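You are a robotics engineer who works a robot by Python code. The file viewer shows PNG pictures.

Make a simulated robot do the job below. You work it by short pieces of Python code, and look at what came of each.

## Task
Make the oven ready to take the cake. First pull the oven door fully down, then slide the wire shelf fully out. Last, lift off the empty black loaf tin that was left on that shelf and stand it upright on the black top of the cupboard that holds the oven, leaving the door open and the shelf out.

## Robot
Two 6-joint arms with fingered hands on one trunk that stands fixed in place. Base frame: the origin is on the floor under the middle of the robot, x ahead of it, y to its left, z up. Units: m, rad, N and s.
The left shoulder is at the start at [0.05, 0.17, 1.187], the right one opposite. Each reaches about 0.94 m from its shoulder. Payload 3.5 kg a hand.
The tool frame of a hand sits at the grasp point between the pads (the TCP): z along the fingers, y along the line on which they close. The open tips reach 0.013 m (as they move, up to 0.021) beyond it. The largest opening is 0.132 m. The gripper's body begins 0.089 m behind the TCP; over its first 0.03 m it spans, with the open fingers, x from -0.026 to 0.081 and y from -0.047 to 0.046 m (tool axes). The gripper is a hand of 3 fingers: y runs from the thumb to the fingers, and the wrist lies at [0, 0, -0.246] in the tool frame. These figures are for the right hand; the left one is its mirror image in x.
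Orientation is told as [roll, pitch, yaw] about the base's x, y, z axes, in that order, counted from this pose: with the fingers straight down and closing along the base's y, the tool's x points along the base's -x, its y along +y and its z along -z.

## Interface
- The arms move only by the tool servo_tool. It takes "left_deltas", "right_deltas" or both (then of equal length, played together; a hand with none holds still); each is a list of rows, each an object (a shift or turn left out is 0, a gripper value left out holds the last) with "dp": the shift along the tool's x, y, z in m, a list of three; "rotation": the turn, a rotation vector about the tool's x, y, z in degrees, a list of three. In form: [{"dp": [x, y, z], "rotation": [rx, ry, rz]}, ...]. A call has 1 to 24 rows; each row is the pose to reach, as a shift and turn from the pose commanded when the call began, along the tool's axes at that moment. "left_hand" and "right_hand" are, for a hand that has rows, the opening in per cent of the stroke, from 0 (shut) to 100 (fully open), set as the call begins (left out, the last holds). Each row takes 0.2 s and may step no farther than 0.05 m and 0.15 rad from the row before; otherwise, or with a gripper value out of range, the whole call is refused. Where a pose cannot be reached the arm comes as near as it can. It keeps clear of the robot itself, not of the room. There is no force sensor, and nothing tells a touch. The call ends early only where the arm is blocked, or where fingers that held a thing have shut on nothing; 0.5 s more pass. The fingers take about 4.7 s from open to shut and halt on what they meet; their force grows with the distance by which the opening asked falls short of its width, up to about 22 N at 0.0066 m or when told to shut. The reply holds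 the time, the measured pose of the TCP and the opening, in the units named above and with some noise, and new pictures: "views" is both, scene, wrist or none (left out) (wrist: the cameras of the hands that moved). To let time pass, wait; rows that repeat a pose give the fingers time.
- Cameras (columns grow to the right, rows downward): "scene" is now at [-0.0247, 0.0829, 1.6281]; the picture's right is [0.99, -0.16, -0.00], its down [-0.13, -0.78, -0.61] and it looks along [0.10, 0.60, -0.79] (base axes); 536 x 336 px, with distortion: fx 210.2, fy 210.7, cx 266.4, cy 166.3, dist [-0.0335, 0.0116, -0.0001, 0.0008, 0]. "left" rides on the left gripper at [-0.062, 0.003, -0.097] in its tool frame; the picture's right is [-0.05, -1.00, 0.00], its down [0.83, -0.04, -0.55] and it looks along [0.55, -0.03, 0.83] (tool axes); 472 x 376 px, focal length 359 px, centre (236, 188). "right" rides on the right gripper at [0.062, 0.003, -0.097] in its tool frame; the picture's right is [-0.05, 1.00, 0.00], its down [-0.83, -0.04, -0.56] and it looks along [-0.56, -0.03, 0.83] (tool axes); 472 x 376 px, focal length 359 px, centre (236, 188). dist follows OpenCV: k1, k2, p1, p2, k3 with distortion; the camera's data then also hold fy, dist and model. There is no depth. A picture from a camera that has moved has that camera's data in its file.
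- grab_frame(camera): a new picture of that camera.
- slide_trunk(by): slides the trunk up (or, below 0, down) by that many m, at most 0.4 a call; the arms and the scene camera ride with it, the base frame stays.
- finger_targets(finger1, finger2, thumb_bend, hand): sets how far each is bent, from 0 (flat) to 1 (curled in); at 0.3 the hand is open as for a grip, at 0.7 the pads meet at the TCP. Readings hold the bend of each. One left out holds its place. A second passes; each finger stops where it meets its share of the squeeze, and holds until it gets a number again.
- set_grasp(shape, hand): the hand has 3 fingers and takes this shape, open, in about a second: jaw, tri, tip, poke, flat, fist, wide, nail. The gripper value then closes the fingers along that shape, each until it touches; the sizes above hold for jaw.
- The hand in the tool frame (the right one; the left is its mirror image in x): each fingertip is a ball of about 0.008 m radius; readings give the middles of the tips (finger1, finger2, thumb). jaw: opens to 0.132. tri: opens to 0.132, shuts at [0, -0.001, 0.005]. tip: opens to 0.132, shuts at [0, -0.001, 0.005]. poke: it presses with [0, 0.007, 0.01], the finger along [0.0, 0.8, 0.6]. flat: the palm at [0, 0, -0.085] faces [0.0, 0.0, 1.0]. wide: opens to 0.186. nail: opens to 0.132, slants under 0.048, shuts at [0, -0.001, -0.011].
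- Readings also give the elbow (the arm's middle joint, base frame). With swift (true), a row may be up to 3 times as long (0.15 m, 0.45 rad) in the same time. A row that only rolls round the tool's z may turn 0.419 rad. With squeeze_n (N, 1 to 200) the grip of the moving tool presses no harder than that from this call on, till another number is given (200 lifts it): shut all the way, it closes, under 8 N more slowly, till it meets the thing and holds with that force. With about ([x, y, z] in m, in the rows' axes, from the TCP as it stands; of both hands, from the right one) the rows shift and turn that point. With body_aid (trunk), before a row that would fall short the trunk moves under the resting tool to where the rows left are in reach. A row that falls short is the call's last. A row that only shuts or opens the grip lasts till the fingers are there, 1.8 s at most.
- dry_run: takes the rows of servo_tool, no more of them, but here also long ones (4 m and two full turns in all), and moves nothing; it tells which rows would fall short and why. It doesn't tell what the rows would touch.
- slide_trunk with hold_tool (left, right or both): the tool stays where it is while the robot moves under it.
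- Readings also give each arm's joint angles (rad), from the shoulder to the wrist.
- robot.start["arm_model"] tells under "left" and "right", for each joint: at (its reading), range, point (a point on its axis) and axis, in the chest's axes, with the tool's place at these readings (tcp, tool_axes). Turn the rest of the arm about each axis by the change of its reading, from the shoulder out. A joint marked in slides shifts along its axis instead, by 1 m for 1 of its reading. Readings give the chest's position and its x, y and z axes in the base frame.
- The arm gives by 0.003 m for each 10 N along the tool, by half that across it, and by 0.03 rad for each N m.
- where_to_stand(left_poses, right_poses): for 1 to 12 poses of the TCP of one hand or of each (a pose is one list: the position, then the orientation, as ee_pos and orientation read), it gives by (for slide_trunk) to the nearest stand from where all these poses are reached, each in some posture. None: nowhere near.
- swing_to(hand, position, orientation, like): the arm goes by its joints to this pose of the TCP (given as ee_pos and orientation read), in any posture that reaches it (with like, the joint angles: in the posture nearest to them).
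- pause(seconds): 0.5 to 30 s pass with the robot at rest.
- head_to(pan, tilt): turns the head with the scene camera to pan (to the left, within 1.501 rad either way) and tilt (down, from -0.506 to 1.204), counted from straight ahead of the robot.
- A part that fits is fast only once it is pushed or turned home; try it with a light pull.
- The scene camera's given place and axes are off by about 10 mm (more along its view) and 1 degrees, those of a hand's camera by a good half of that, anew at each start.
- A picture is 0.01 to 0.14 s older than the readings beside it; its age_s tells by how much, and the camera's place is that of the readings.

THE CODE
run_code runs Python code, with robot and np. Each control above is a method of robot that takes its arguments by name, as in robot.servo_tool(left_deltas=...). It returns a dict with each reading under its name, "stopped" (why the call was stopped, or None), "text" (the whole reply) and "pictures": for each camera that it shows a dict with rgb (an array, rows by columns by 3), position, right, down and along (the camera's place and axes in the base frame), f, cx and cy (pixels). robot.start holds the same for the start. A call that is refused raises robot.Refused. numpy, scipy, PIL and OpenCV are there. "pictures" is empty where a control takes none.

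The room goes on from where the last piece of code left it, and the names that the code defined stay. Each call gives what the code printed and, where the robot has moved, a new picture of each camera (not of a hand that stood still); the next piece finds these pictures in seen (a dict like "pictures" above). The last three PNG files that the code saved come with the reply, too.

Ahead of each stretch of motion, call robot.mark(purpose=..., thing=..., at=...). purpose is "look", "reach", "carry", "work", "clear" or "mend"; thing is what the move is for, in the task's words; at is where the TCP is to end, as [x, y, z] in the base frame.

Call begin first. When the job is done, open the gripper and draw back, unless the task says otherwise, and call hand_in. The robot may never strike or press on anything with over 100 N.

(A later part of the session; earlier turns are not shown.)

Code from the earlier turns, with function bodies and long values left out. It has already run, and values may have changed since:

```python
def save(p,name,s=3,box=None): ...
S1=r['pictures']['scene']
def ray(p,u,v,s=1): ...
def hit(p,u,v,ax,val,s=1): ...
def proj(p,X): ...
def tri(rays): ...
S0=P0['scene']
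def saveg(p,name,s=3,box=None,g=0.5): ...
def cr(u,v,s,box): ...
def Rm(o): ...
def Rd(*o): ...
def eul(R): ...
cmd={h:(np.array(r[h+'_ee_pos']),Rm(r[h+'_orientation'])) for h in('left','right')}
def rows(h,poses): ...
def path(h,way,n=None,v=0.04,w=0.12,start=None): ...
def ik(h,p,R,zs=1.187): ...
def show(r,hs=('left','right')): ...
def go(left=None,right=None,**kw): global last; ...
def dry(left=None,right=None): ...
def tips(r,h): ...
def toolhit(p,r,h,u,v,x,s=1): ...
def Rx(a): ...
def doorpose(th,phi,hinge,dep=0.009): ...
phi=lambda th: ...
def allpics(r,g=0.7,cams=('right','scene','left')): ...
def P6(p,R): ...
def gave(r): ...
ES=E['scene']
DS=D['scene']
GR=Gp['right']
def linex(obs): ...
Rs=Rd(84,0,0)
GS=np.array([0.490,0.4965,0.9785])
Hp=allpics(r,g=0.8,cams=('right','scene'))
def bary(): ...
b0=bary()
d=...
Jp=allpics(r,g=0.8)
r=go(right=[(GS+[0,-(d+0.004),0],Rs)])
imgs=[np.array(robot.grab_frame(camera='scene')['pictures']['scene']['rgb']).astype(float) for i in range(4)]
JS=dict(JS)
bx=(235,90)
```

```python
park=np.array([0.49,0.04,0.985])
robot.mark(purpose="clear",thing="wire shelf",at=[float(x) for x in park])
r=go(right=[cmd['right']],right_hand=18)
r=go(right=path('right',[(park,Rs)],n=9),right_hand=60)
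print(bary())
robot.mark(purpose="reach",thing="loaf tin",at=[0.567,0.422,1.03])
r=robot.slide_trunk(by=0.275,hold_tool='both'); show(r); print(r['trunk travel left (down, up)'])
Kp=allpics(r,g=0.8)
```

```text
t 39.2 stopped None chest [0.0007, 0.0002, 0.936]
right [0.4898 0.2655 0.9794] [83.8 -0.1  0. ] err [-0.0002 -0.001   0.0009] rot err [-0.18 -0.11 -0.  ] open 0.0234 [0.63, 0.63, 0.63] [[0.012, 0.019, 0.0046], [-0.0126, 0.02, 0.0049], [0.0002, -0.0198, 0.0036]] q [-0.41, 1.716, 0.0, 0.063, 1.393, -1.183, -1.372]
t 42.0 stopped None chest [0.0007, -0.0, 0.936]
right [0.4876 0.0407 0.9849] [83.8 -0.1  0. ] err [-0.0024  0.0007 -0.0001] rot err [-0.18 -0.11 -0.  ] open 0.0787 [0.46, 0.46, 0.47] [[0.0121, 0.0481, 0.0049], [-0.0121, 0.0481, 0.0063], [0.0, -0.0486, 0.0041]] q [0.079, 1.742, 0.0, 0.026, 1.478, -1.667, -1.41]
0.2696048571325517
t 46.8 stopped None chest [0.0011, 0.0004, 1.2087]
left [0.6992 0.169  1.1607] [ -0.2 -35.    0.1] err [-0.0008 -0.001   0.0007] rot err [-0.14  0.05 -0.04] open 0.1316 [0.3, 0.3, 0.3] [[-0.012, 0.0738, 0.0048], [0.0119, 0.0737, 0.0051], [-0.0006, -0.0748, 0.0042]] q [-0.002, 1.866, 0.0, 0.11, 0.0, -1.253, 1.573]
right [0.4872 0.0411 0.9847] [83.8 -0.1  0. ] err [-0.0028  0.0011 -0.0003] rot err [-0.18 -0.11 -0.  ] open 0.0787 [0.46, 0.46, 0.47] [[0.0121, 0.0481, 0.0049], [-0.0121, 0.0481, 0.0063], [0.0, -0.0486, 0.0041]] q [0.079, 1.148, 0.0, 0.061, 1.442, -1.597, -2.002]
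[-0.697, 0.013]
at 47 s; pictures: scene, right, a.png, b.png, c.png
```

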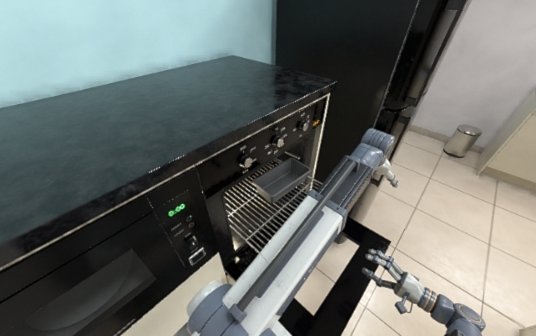

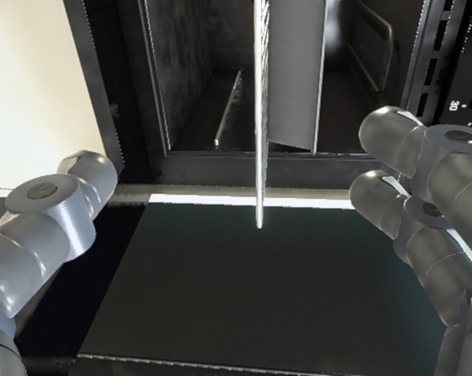

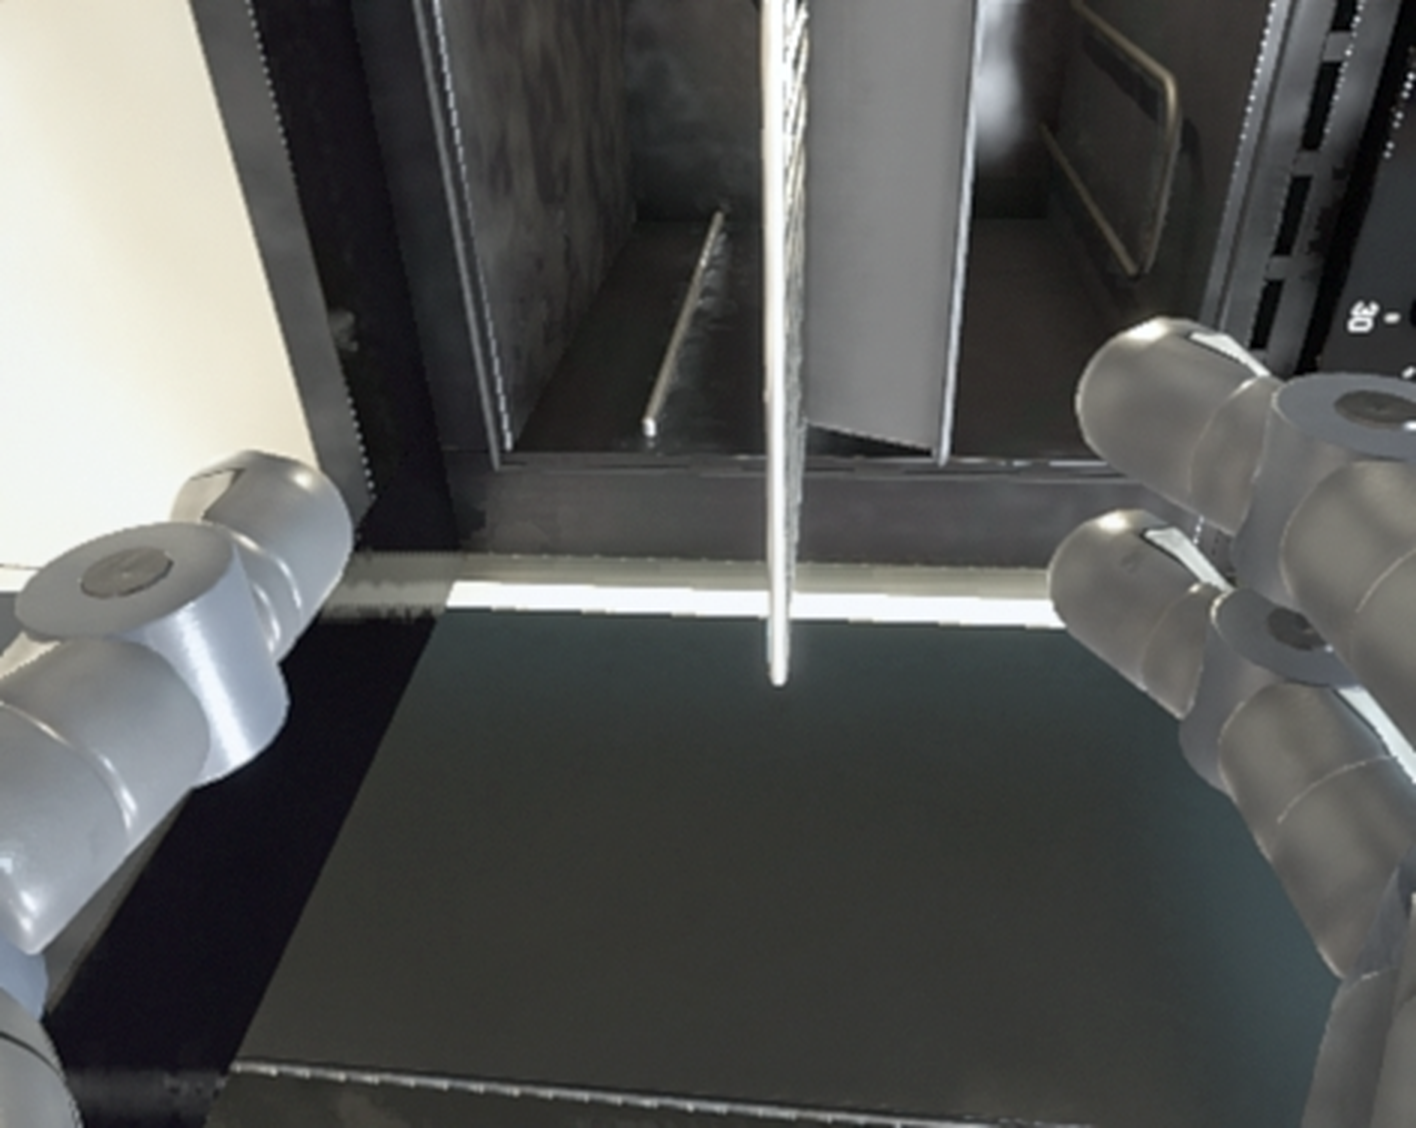

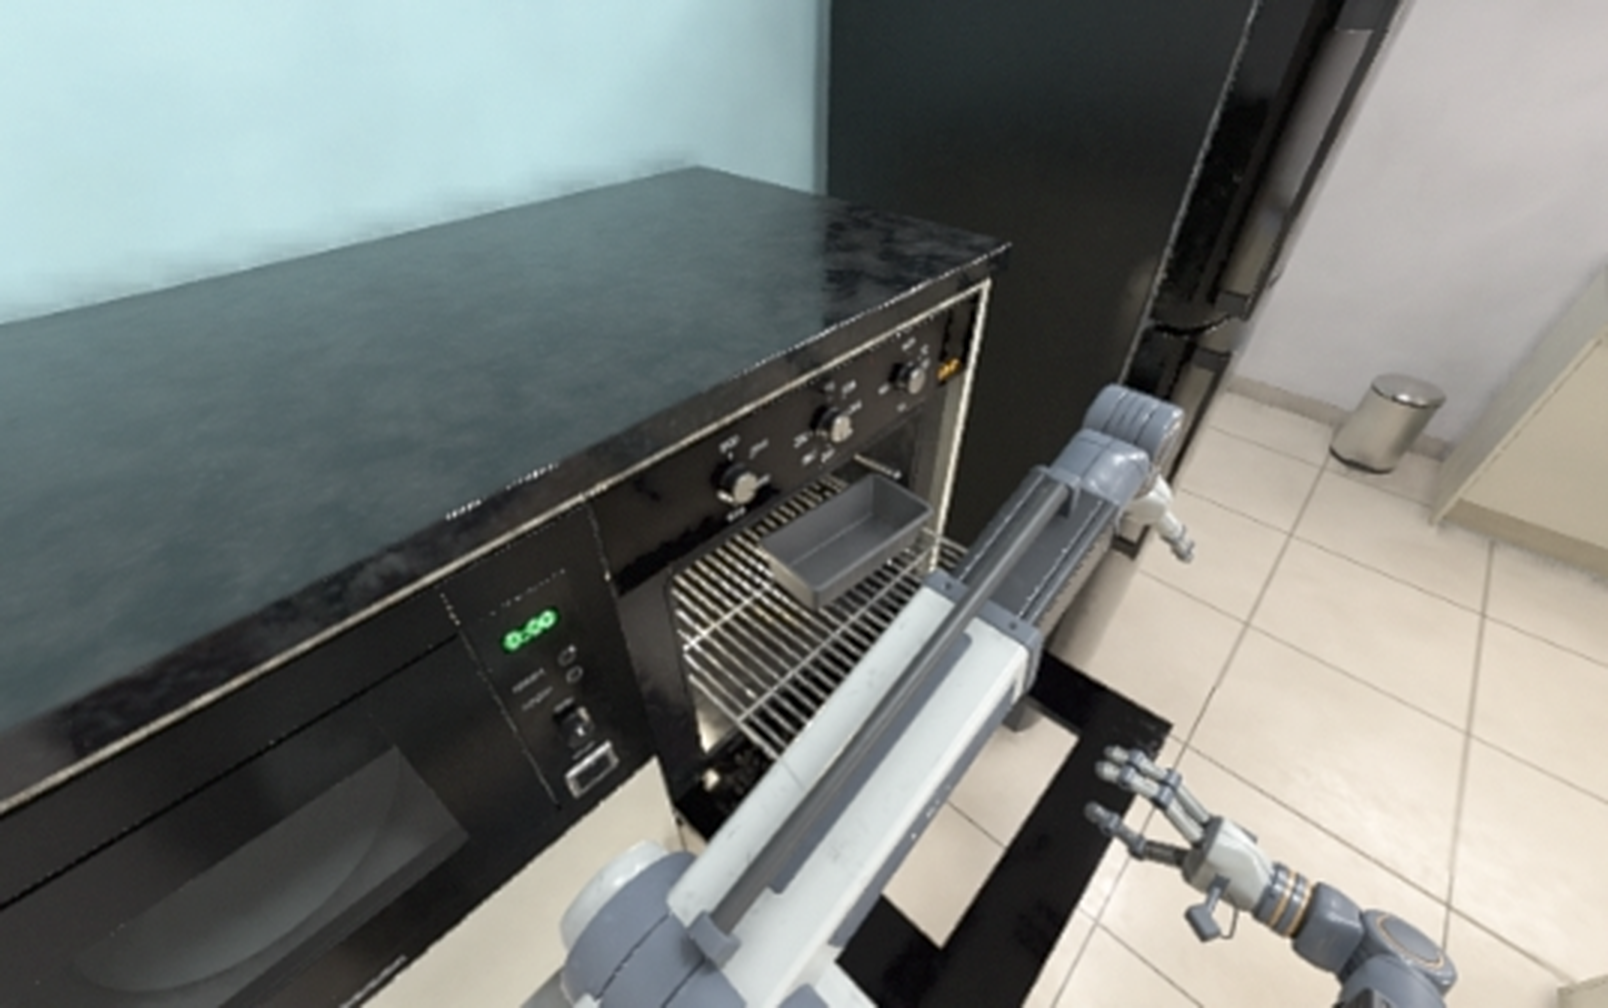

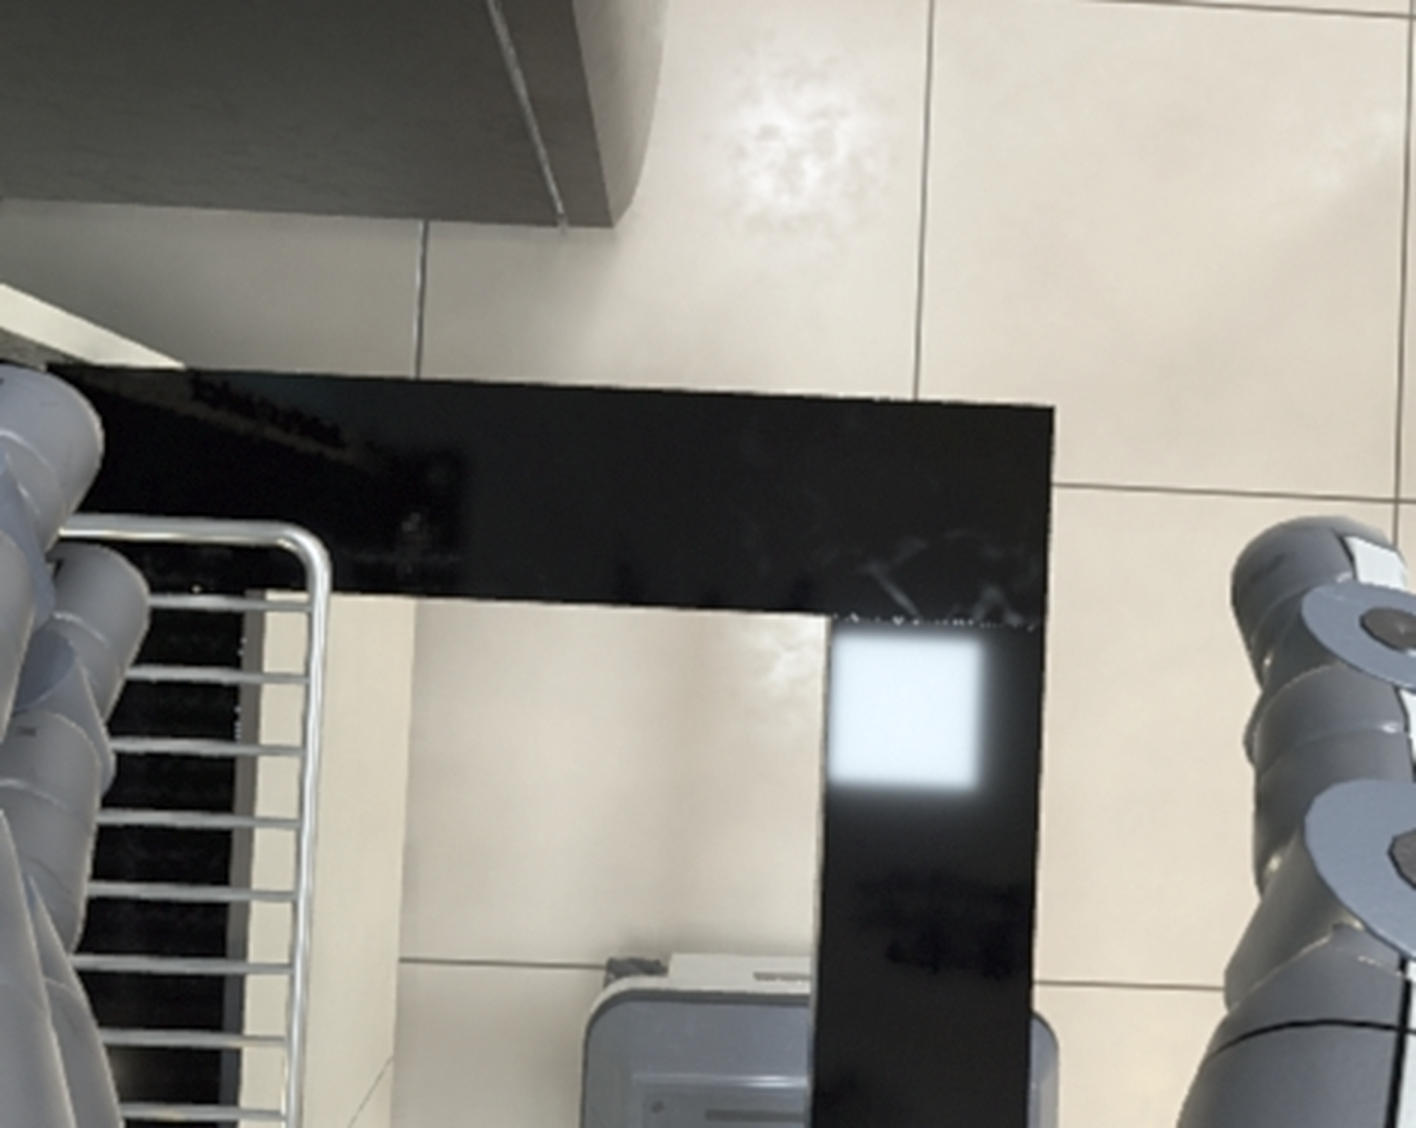

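```python
KS,KR=Kp['scene'],Kp['right']
cs=[]
for a,b in [((530,668),(815,597)),((1228,328),(934,508)),((868,180),(873,472)),((185,470),(756,543))]:
    X,e=tri([ray(JS,*cr(*a,14,bx)),ray(KS,*b,3)]);cs.append(X);print(X,e)
print('FR',tri([ray(JS,*cr(1213,330,14,bx)),ray(KS,932,508,3),ray(KR,944,463,3)]))
print('bottom',hit(KR,808,420,1,0.426,3),'rim',hit(KR,980,10,1,0.426,3))
print('top corner',tri([ray(S1,1015,227,3),ray(KS,1011,244,3)]),'back',tri([ray(S1,697,152,3),ray(KS,699,166,3)]))
saveg(KS,'a.png',14,(235,145,325,215),0.7)
Rt=Rd(30,0,-5)
GT=np.array([0.567,0.425,1.031])
preT=GT+np.array([-0.002,-0.022,0.065])
pth=path('left',[((0.62,0.30,1.135),Rd(18,-14,-3)),(preT,Rt)],n=11)
for p,R in pth: print(p,ik('left',p,R,1.21))
Rp=Rd(30,0,0)
dry(left=pth+[(GT,Rt),(np.array([0.55,0.26,1.1]),Rt),(np.array([0.48,0.26,1.48]),Rp),(np.array([0.45,0.54,1.49]),Rp),(np.array([0.45,0.54,1.45]),Rp)])
for p in [(0.55,0.26,1.1),(0.48,0.26,1.48),(0.45,0.54,1.49)]:
    for ro in (30,40): print(p,ro,ik('left',np.array(p),Rd(ro,0,0),1.21),ik('left',np.array(p),Rd(ro,0,-45),1.21))
```

```text
[0.4319 0.4168 1.062 ] [np.float64(0.0011121781232509241), np.float64(0.0011121781232507504)]
[0.6935 0.4081 1.0503] [np.float64(0.001490521964606719), np.float64(0.001490521964606606)]
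[0.6958 0.5273 1.0547] [np.float64(0.0009208802051247632), np.float64(0.0009208802051247048)]
[0.459  0.5539 1.047 ] [np.float64(0.001143872116011094), np.float64(0.0011438721160109044)]
FR (array([0.6843, 0.4094, 1.0517]), [np.float64(0.003297187749409688), np.float64(0.0034189124164717387), np.float64(0.005895691270205705)])
bottom [0.6642 0.426  0.9825] rim [0.4858 0.426  1.05  ]
top corner (array([0.8909, 0.4658, 1.3792]), [np.float64(0.0003962718306637991), np.float64(0.0003962718306637781)]) back (array([0.8259, 1.0632, 1.4016]), [np.float64(0.0005172641914621803), np.float64(0.0005172641914621376)])
[0.6937 0.1799 1.1586] {'w': array([0.5582, 0.1744, 1.3638]), 'L': np.float64(0.531), 'yaw': np.float64(0.5), 'pit': np.float64(16.8), 'wp': np.float64(73.4)}
[0.6812 0.1996 1.1558] {'w': array([0.5574, 0.1829, 1.3677]), 'L': np.float64(0.531), 'yaw': np.float64(1.5), 'pit': np.float64(17.3), 'wp': np.float64(76.9)}
[0.6656 0.2242 1.1519] {'w': array([0.5574, 0.1934, 1.3707]), 'L': np.float64(0.533), 'yaw': np.float64(2.6), 'pit': np.float64(17.6), 'wp': np.float64(81.0)}
[0.6503 0.2489 1.1474] {'w': array([0.5581, 0.2039, 1.371 ]), 'L': np.float64(0.534), 'yaw': np.float64(3.8), 'pit': np.float64(17.5), 'wp': np.float64(84.6)}
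[0.6354 0.2736 1.1421] {'w': array([0.559 , 0.2148, 1.3684]), 'L': np.float64(0.535), 'yaw': np.float64(5.0), 'pit': np.float64(17.2), 'wp': np.float64(87.5)}
[0.6209 0.2984 1.1355] {'w': array([0.5595, 0.2263, 1.3625]), 'L': np.float64(0.535), 'yaw': np.float64(6.3), 'pit': np.float64(16.6), 'wp': np.float64(89.7)}
[0.607  0.3233 1.1275] {'w': array([0.5591, 0.2385, 1.3534]), 'L': np.float64(0.533), 'yaw': np.float64(7.7), 'pit': np.float64(15.6), 'wp': np.float64(91.0)}
[0.5936 0.3481 1.1184] {'w': array([0.5579, 0.2513, 1.3417]), 'L': np.float64(0.531), 'yaw': np.float64(9.1), 'pit': np.float64(14.4), 'wp': np.float64(91.5)}
[0.5805 0.3731 1.1084] {'w': array([0.5562, 0.2645, 1.3278]), 'L': np.float64(0.528), 'yaw': np.float64(10.6), 'pit': np.float64(12.9), 'wp': np.float64(91.5)}
[0.5702 0.393  1.1002] {'w': array([0.5549, 0.2751, 1.3155]), 'L': np.float64(0.526), 'yaw': np.float64(11.8), 'pit': np.float64(11.6), 'wp': np.float64(91.2)}
[0.565 0.403 1.096] {'w': array([0.5543, 0.2805, 1.309 ]), 'L': np.float64(0.526), 'yaw': np.float64(12.4), 'pit': np.float64(10.9), 'wp': np.float64(91.0)}
left hand would fall short: row 14, 15 (row 14: joint 5 at its end (1 is at the shoulder); short by 0.228 m and 0.07 rad; another posture of the arm reaches the last pose; with body_aid the robot looks for a place from which the rows are in reach)
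left fingertips at the last pose, as now bent (base frame): [[0.46, 0.607, 1.482], [0.436, 0.607, 1.482], [0.448, 0.477, 1.408]]
(0.55, 0.26, 1.1) 30 {'w': array([0.55 , 0.137, 1.313]), 'L': np.float64(0.512), 'yaw': np.float64(-3.8), 'pit': np.float64(11.6), 'wp': np.float64(101.9)} {'w': array([0.463, 0.173, 1.313]), 'L': np.float64(0.426), 'yaw': np.float64(0.4), 'pit': np.float64(14.0), 'wp': np.float64(82.2)}
(0.55, 0.26, 1.1) 40 {'w': array([0.55  , 0.1019, 1.2884]), 'L': np.float64(0.511), 'yaw': np.float64(-7.8), 'pit': np.float64(8.8), 'wp': np.float64(101.7)} {'w': array([0.4382, 0.1482, 1.2884]), 'L': np.float64(0.397), 'yaw': np.float64(-3.2), 'pit': np.float64(11.4), 'wp': np.float64(74.4)}
(0.48, 0.26, 1.48) 30 {'w': array([0.48 , 0.137, 1.693]), 'L': np.float64(0.648), 'yaw': np.float64(-4.4), 'pit': np.float64(48.2), 'wp': np.float64(132.2)} {'w': array([0.393, 0.173, 1.693]), 'L': np.float64(0.592), 'yaw': np.float64(0.5), 'pit': np.float64(54.6), 'wp': np.float64(120.0)}
(0.48, 0.26, 1.48) 40 {'w': array([0.48  , 0.1019, 1.6684]), 'L': np.float64(0.632), 'yaw': np.float64(-9.0), 'pit': np.float64(46.5), 'wp': np.float64(128.7)} {'w': array([0.3682, 0.1482, 1.6684]), 'L': np.float64(0.558), 'yaw': np.float64(-3.9), 'pit': np.float64(55.2), 'wp': np.float64(112.8)}
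(0.45, 0.54, 1.49) 30 {'w': array([0.45 , 0.417, 1.703]), 'L': np.float64(0.681), 'yaw': np.float64(31.7), 'pit': np.float64(46.4), 'wp': np.float64(116.5)} {'w': array([0.363, 0.453, 1.703]), 'L': np.float64(0.649), 'yaw': np.float64(42.1), 'pit': np.float64(49.4), 'wp': np.float64(109.5)}
(0.45, 0.54, 1.49) 40 {'w': array([0.45  , 0.3819, 1.6784]), 'L': np.float64(0.651), 'yaw': np.float64(27.9), 'pit': np.float64(46.0), 'wp': np.float64(110.0)} {'w': array([0.3382, 0.4282, 1.6784]), 'L': np.float64(0.608), 'yaw': np.float64(41.9), 'pit': np.float64(50.4), 'wp': np.float64(100.5)}
at 47 s; pictures: scene, a.png
```

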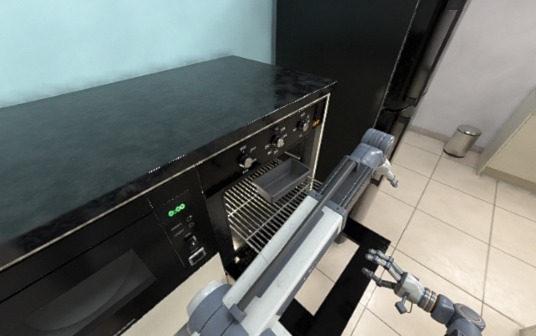

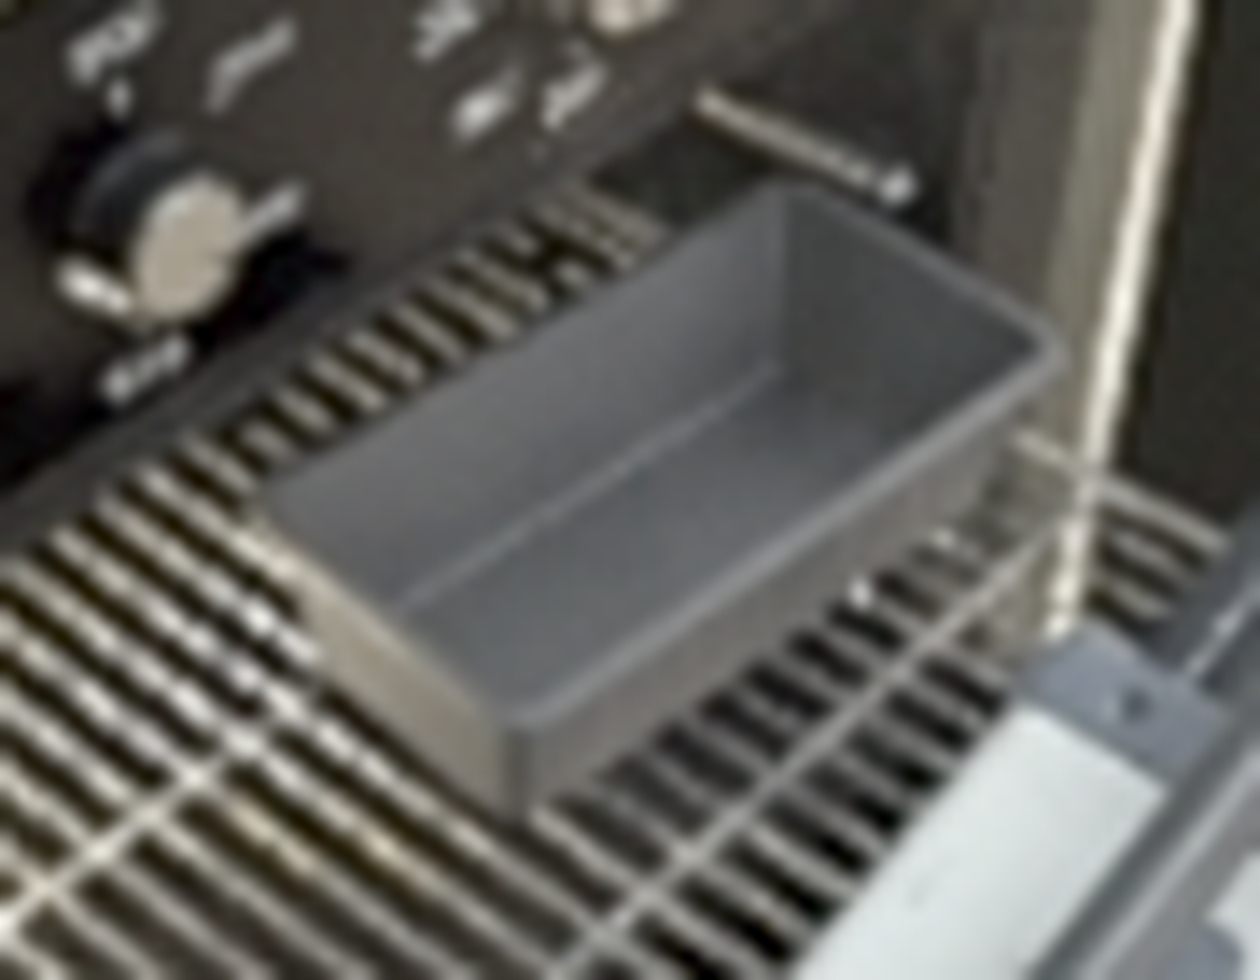

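```python
Rt=Rd(33,0,-5)
robot.mark(purpose="reach",thing="loaf tin",at=[float(x) for x in GT])
pth=path('left',[((0.62,0.30,1.135),Rd(19,-14,-3)),(preT,Rt)],n=12)
r=go(left=pth,left_hand=32,views='both')
Lp=allpics(r,g=0.8)
```

```text
t 49.6 stopped None chest [0.0011, 0.0006, 1.2088]
left [0.5634 0.4014 1.0951] [32.8  0.1 -4.9] err [-0.0016 -0.0016 -0.0009] rot err [-0.22  0.08  0.13] open 0.042 [0.57, 0.57, 0.57] [[-0.0126, 0.0288, 0.0049], [0.0123, 0.0292, 0.0054], [0.0, -0.0305, 0.0032]] q [0.194, 1.752, 0.0, 0.099, -0.548, -1.578, 1.239]
at 50 s; pictures: scene, left, a.png, b.png, c.png
```

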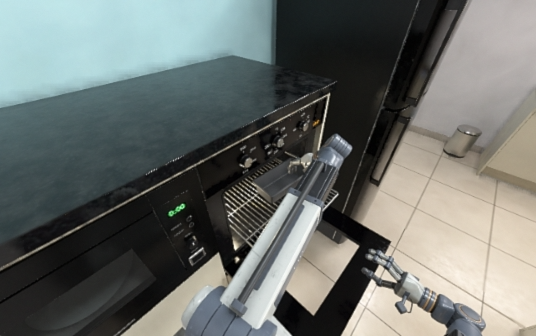

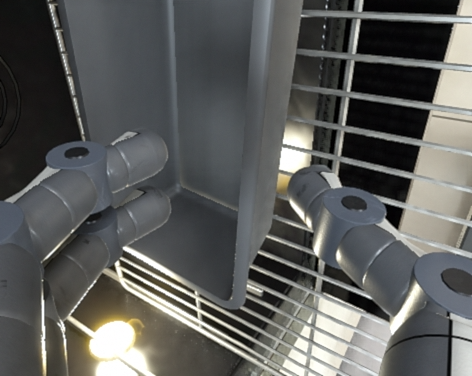

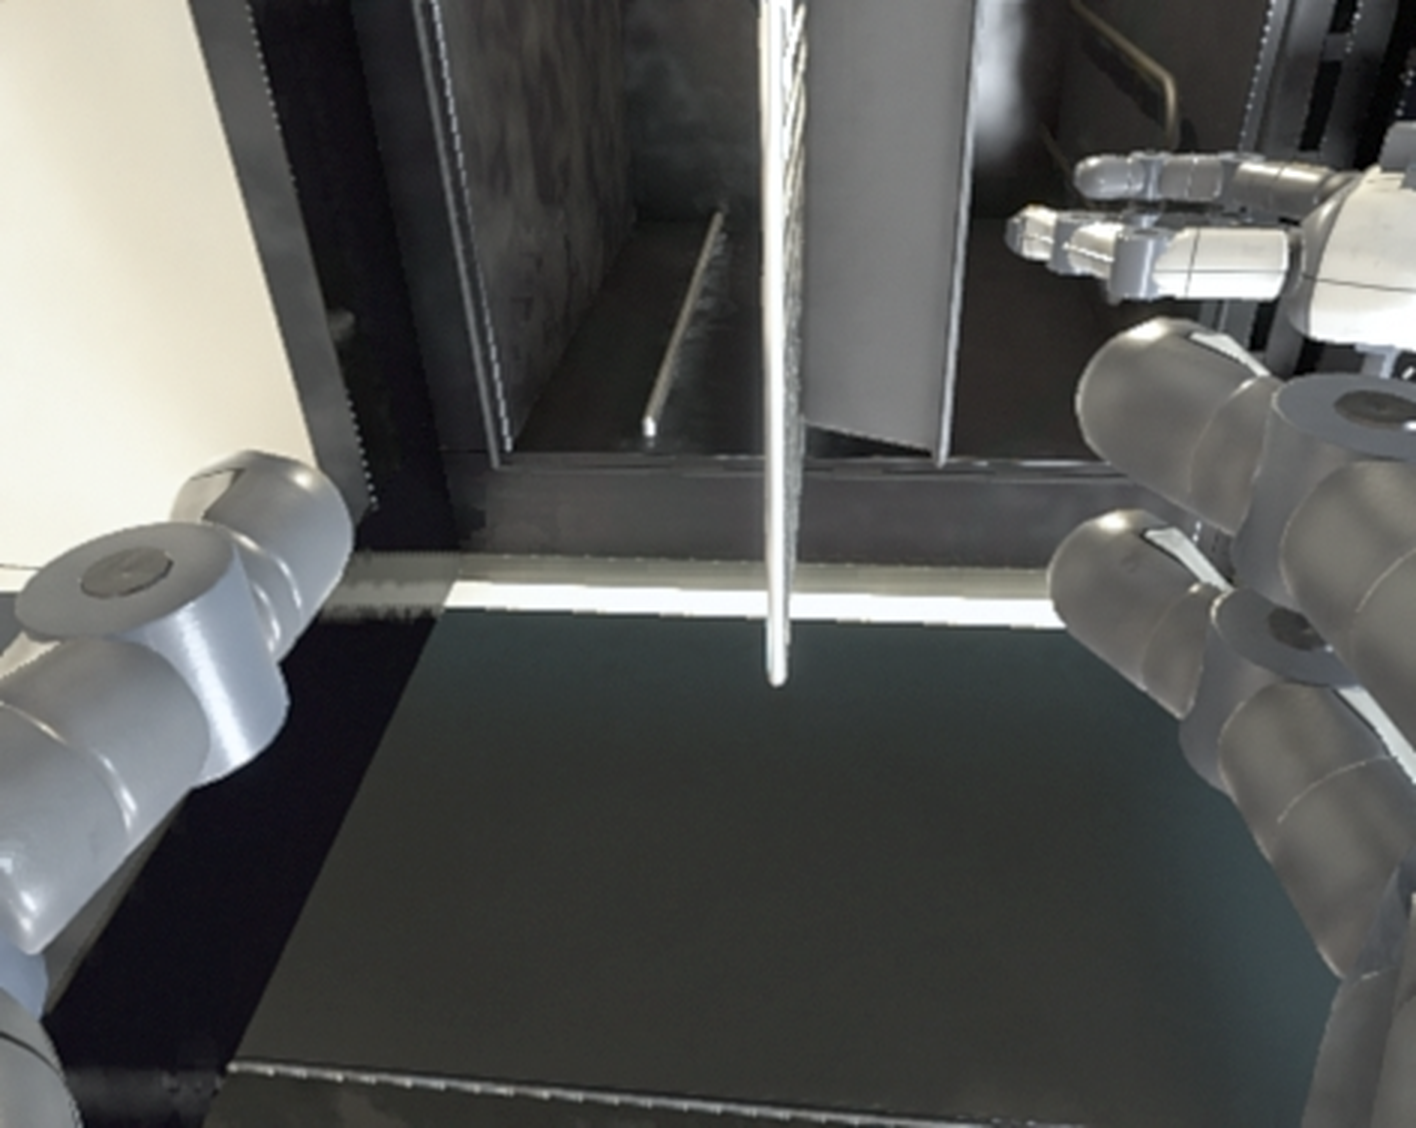

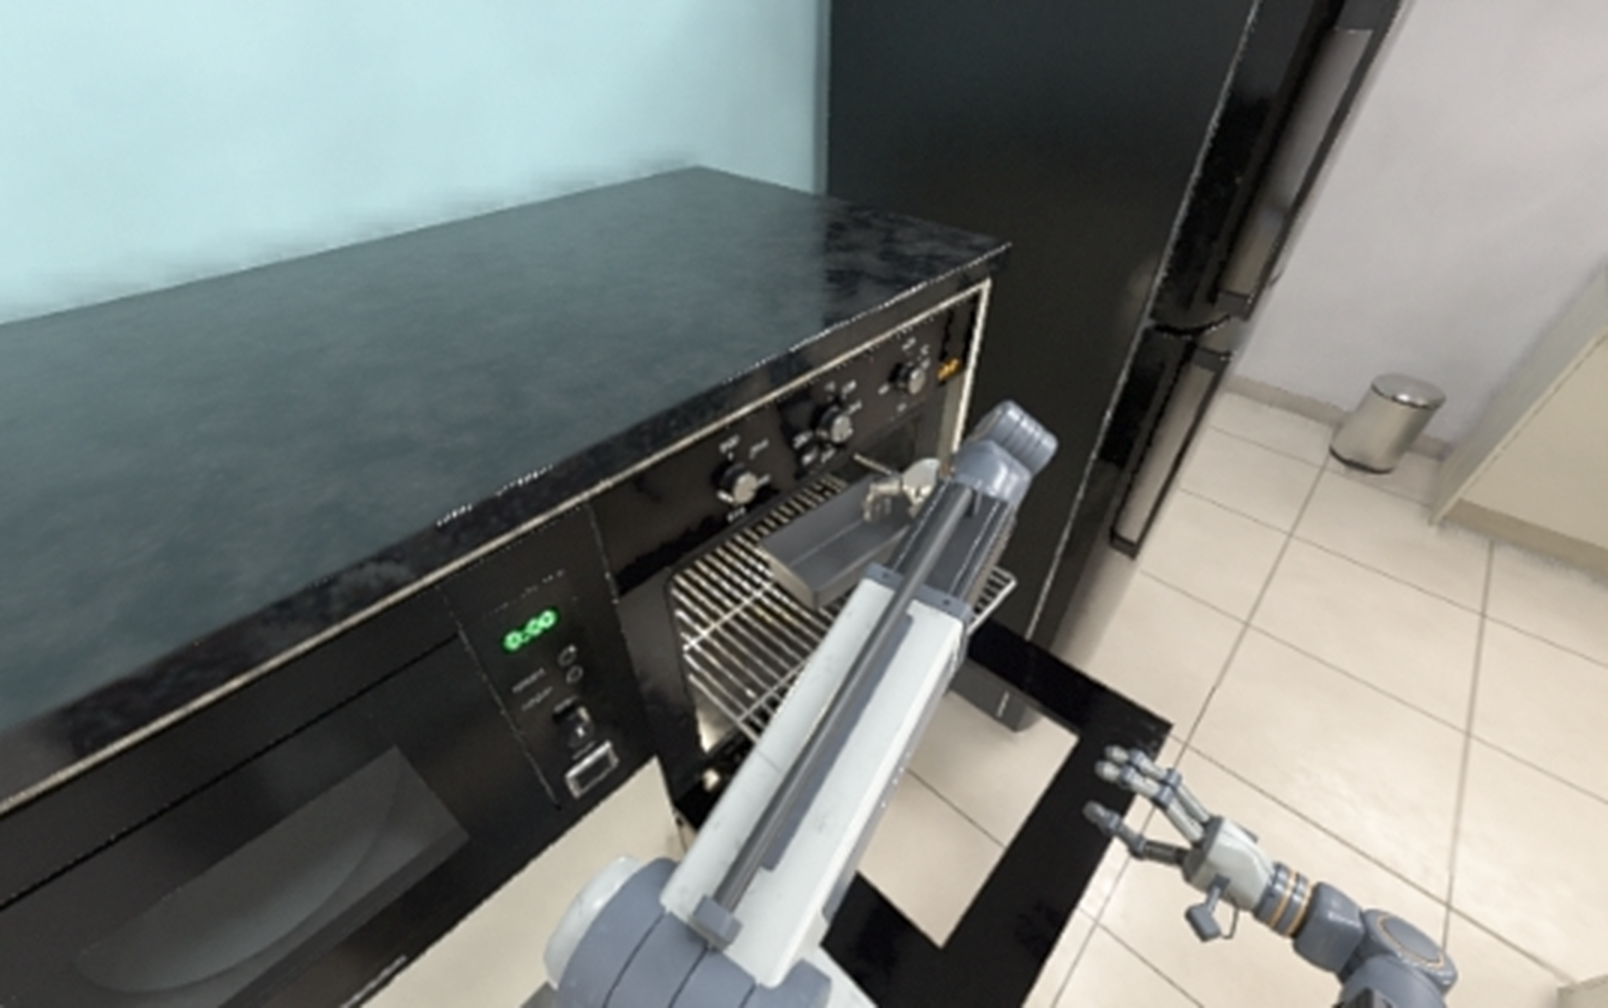

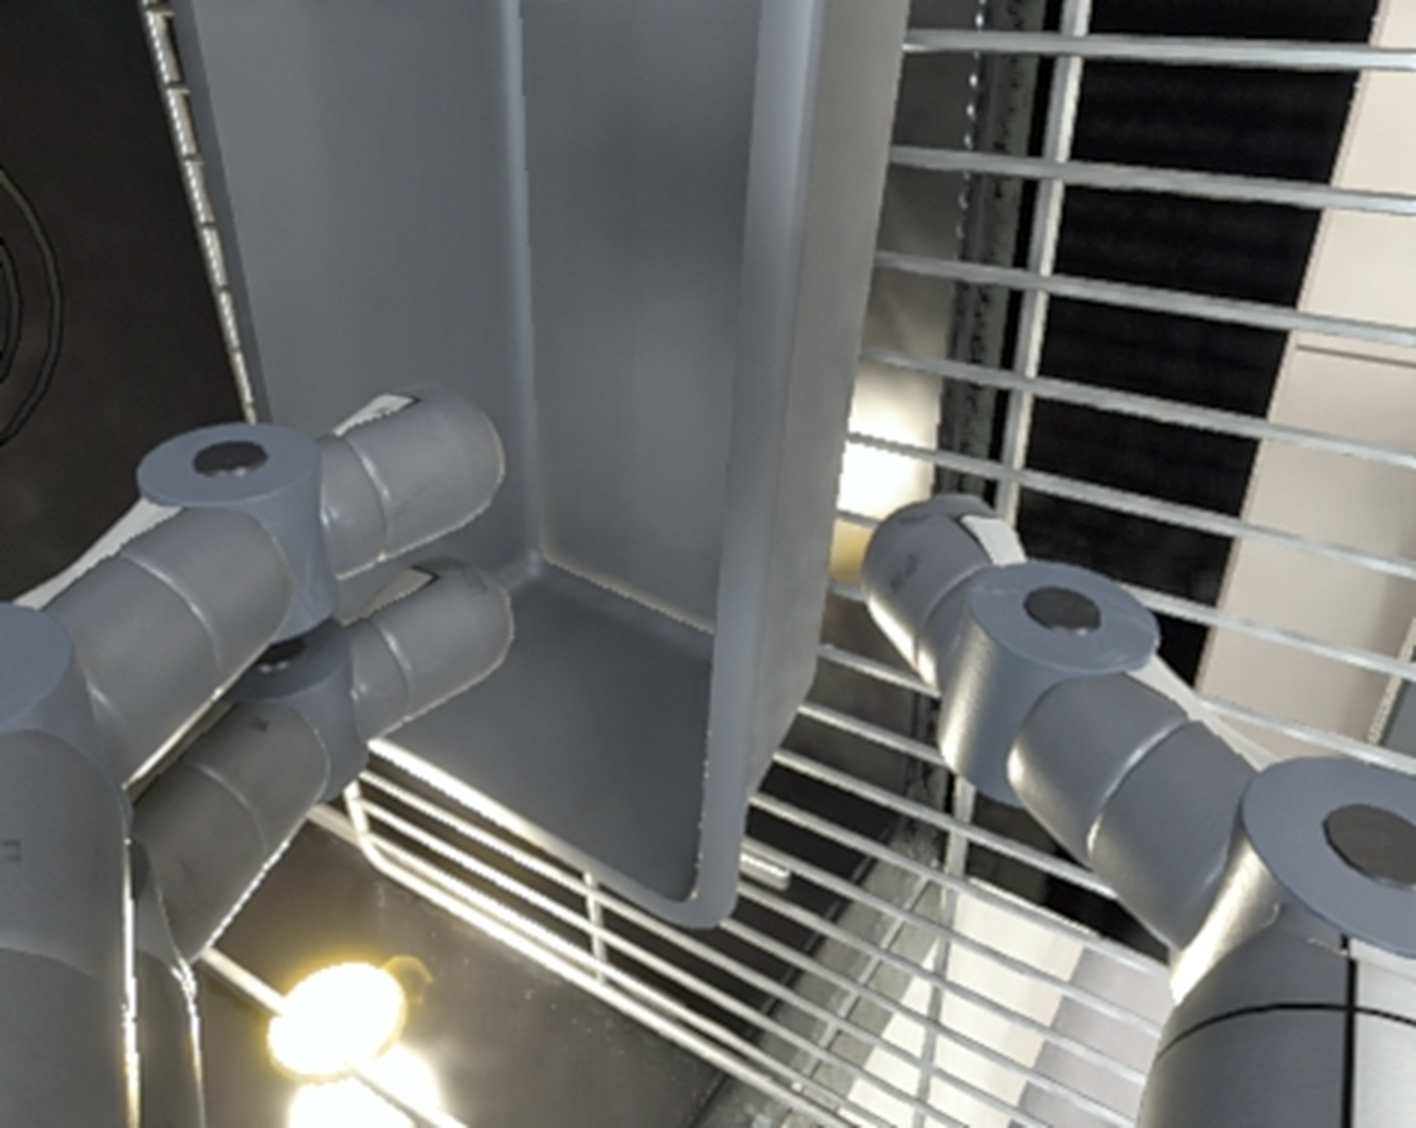

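```python
LL=Lp['left']
print('tips',proj(LL,tips(r,'left'))*3+1,proj(Lp['right'],tips(r,'left'))*3+1)
print('inner',[hit(LL,*uv,2,1.051,3) for uv in [(762,0),(738,320),(714,640),(698,880)]])
print('outer',[hit(LL,*uv,2,1.049,3) for uv in [(823,0),(795,320),(762,640),(737,890),(700,928)]])
print('bottom',[hit(LL,*uv,2,0.982,3) for uv in [(908,10),(862,330),(812,690)]])
print('cross',[hit(LL,*uv,2,0.976,3) for uv in [(1075,10),(1020,420),(940,960)]])
print('wires',[hit(LL,*uv,2,0.979,3)[0] for uv in [(1070,48),(1055,172),(1038,285),(1023,388),(1010,480)]])
print('back',hit(LL,175,0,2,1.05,3))
```

```text
tips [[438.106  393.7535]
 [454.0017 586.6872]
 [982.7488 530.7582]] [[1092.7242  241.2943]
 [1099.6381  181.261 ]
 [1041.6949  238.7009]]
inner [array([0.6113, 0.4209, 1.051 ]), array([0.5705, 0.4245, 1.051 ]), array([0.5124, 0.4298, 1.051 ]), array([0.4502, 0.4349, 1.051 ])]
outer [array([0.6113, 0.4135, 1.049 ]), array([0.5712, 0.4163, 1.049 ]), array([0.5143, 0.4213, 1.049 ]), array([0.4502, 0.4267, 1.049 ]), array([0.4328, 0.4362, 1.049 ])]
bottom [array([0.6053, 0.4315, 0.982 ]), array([0.5463, 0.4369, 0.982 ]), array([0.4495, 0.4452, 0.982 ])]
cross [array([0.6054, 0.404 , 0.976 ]), array([0.5313, 0.4035, 0.976 ]), array([0.3658, 0.4046, 0.976 ])]
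wires [np.float64(0.5999838760006516), np.float64(0.58010375212621), np.float64(0.5598554440593134), np.float64(0.5393559604000941), np.float64(0.5191376666599237)]
back [0.6091 0.5415 1.05  ]
at 50 s; pictures: none, as the robot has not moved
```

```python
GT=np.array([0.565,0.424,1.031])
robot.mark(purpose="reach",thing="loaf tin",at=[float(x) for x in GT])
r=go(left=path('left',[(GT,Rt)],n=5),left_hand=16,views='wrist')
M0=r['pictures']['left']
r=go(left=[cmd['left']],left_hand=0,views='both')
Mp=allpics(r,g=0.8)
```

```text
t 51.1 stopped None chest [0.001, 0.0006, 1.2088]
left [0.5647 0.4227 1.0306] [32.8  0.1 -4.9] err [-0.0003 -0.0013 -0.0004] rot err [-0.22  0.08  0.13] open 0.0178 [0.64, 0.64, 0.65] [[-0.0112, 0.017, 0.0049], [0.0119, 0.0172, 0.0051], [0.0003, -0.0178, 0.0042]] q [0.234, 1.627, 0.0, 0.096, -0.546, -1.45, 1.272]
t 52.8 stopped None chest [0.0011, 0.0008, 1.2088]
left [0.5649 0.423  1.0304] [32.7  0.1 -4.9] err [-0.0001 -0.001  -0.0006] rot err [-0.28  0.08  0.13] open 0.0 [0.7, 0.7, 0.71] [[-0.0127, 0.0064, 0.0063], [0.0132, 0.0067, 0.0051], [0.0001, -0.0062, 0.0029]] q [0.234, 1.627, 0.0, 0.096, -0.543, -1.45, 1.271]
at 53 s; pictures: scene, left, a.png, b.png, c.png
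```

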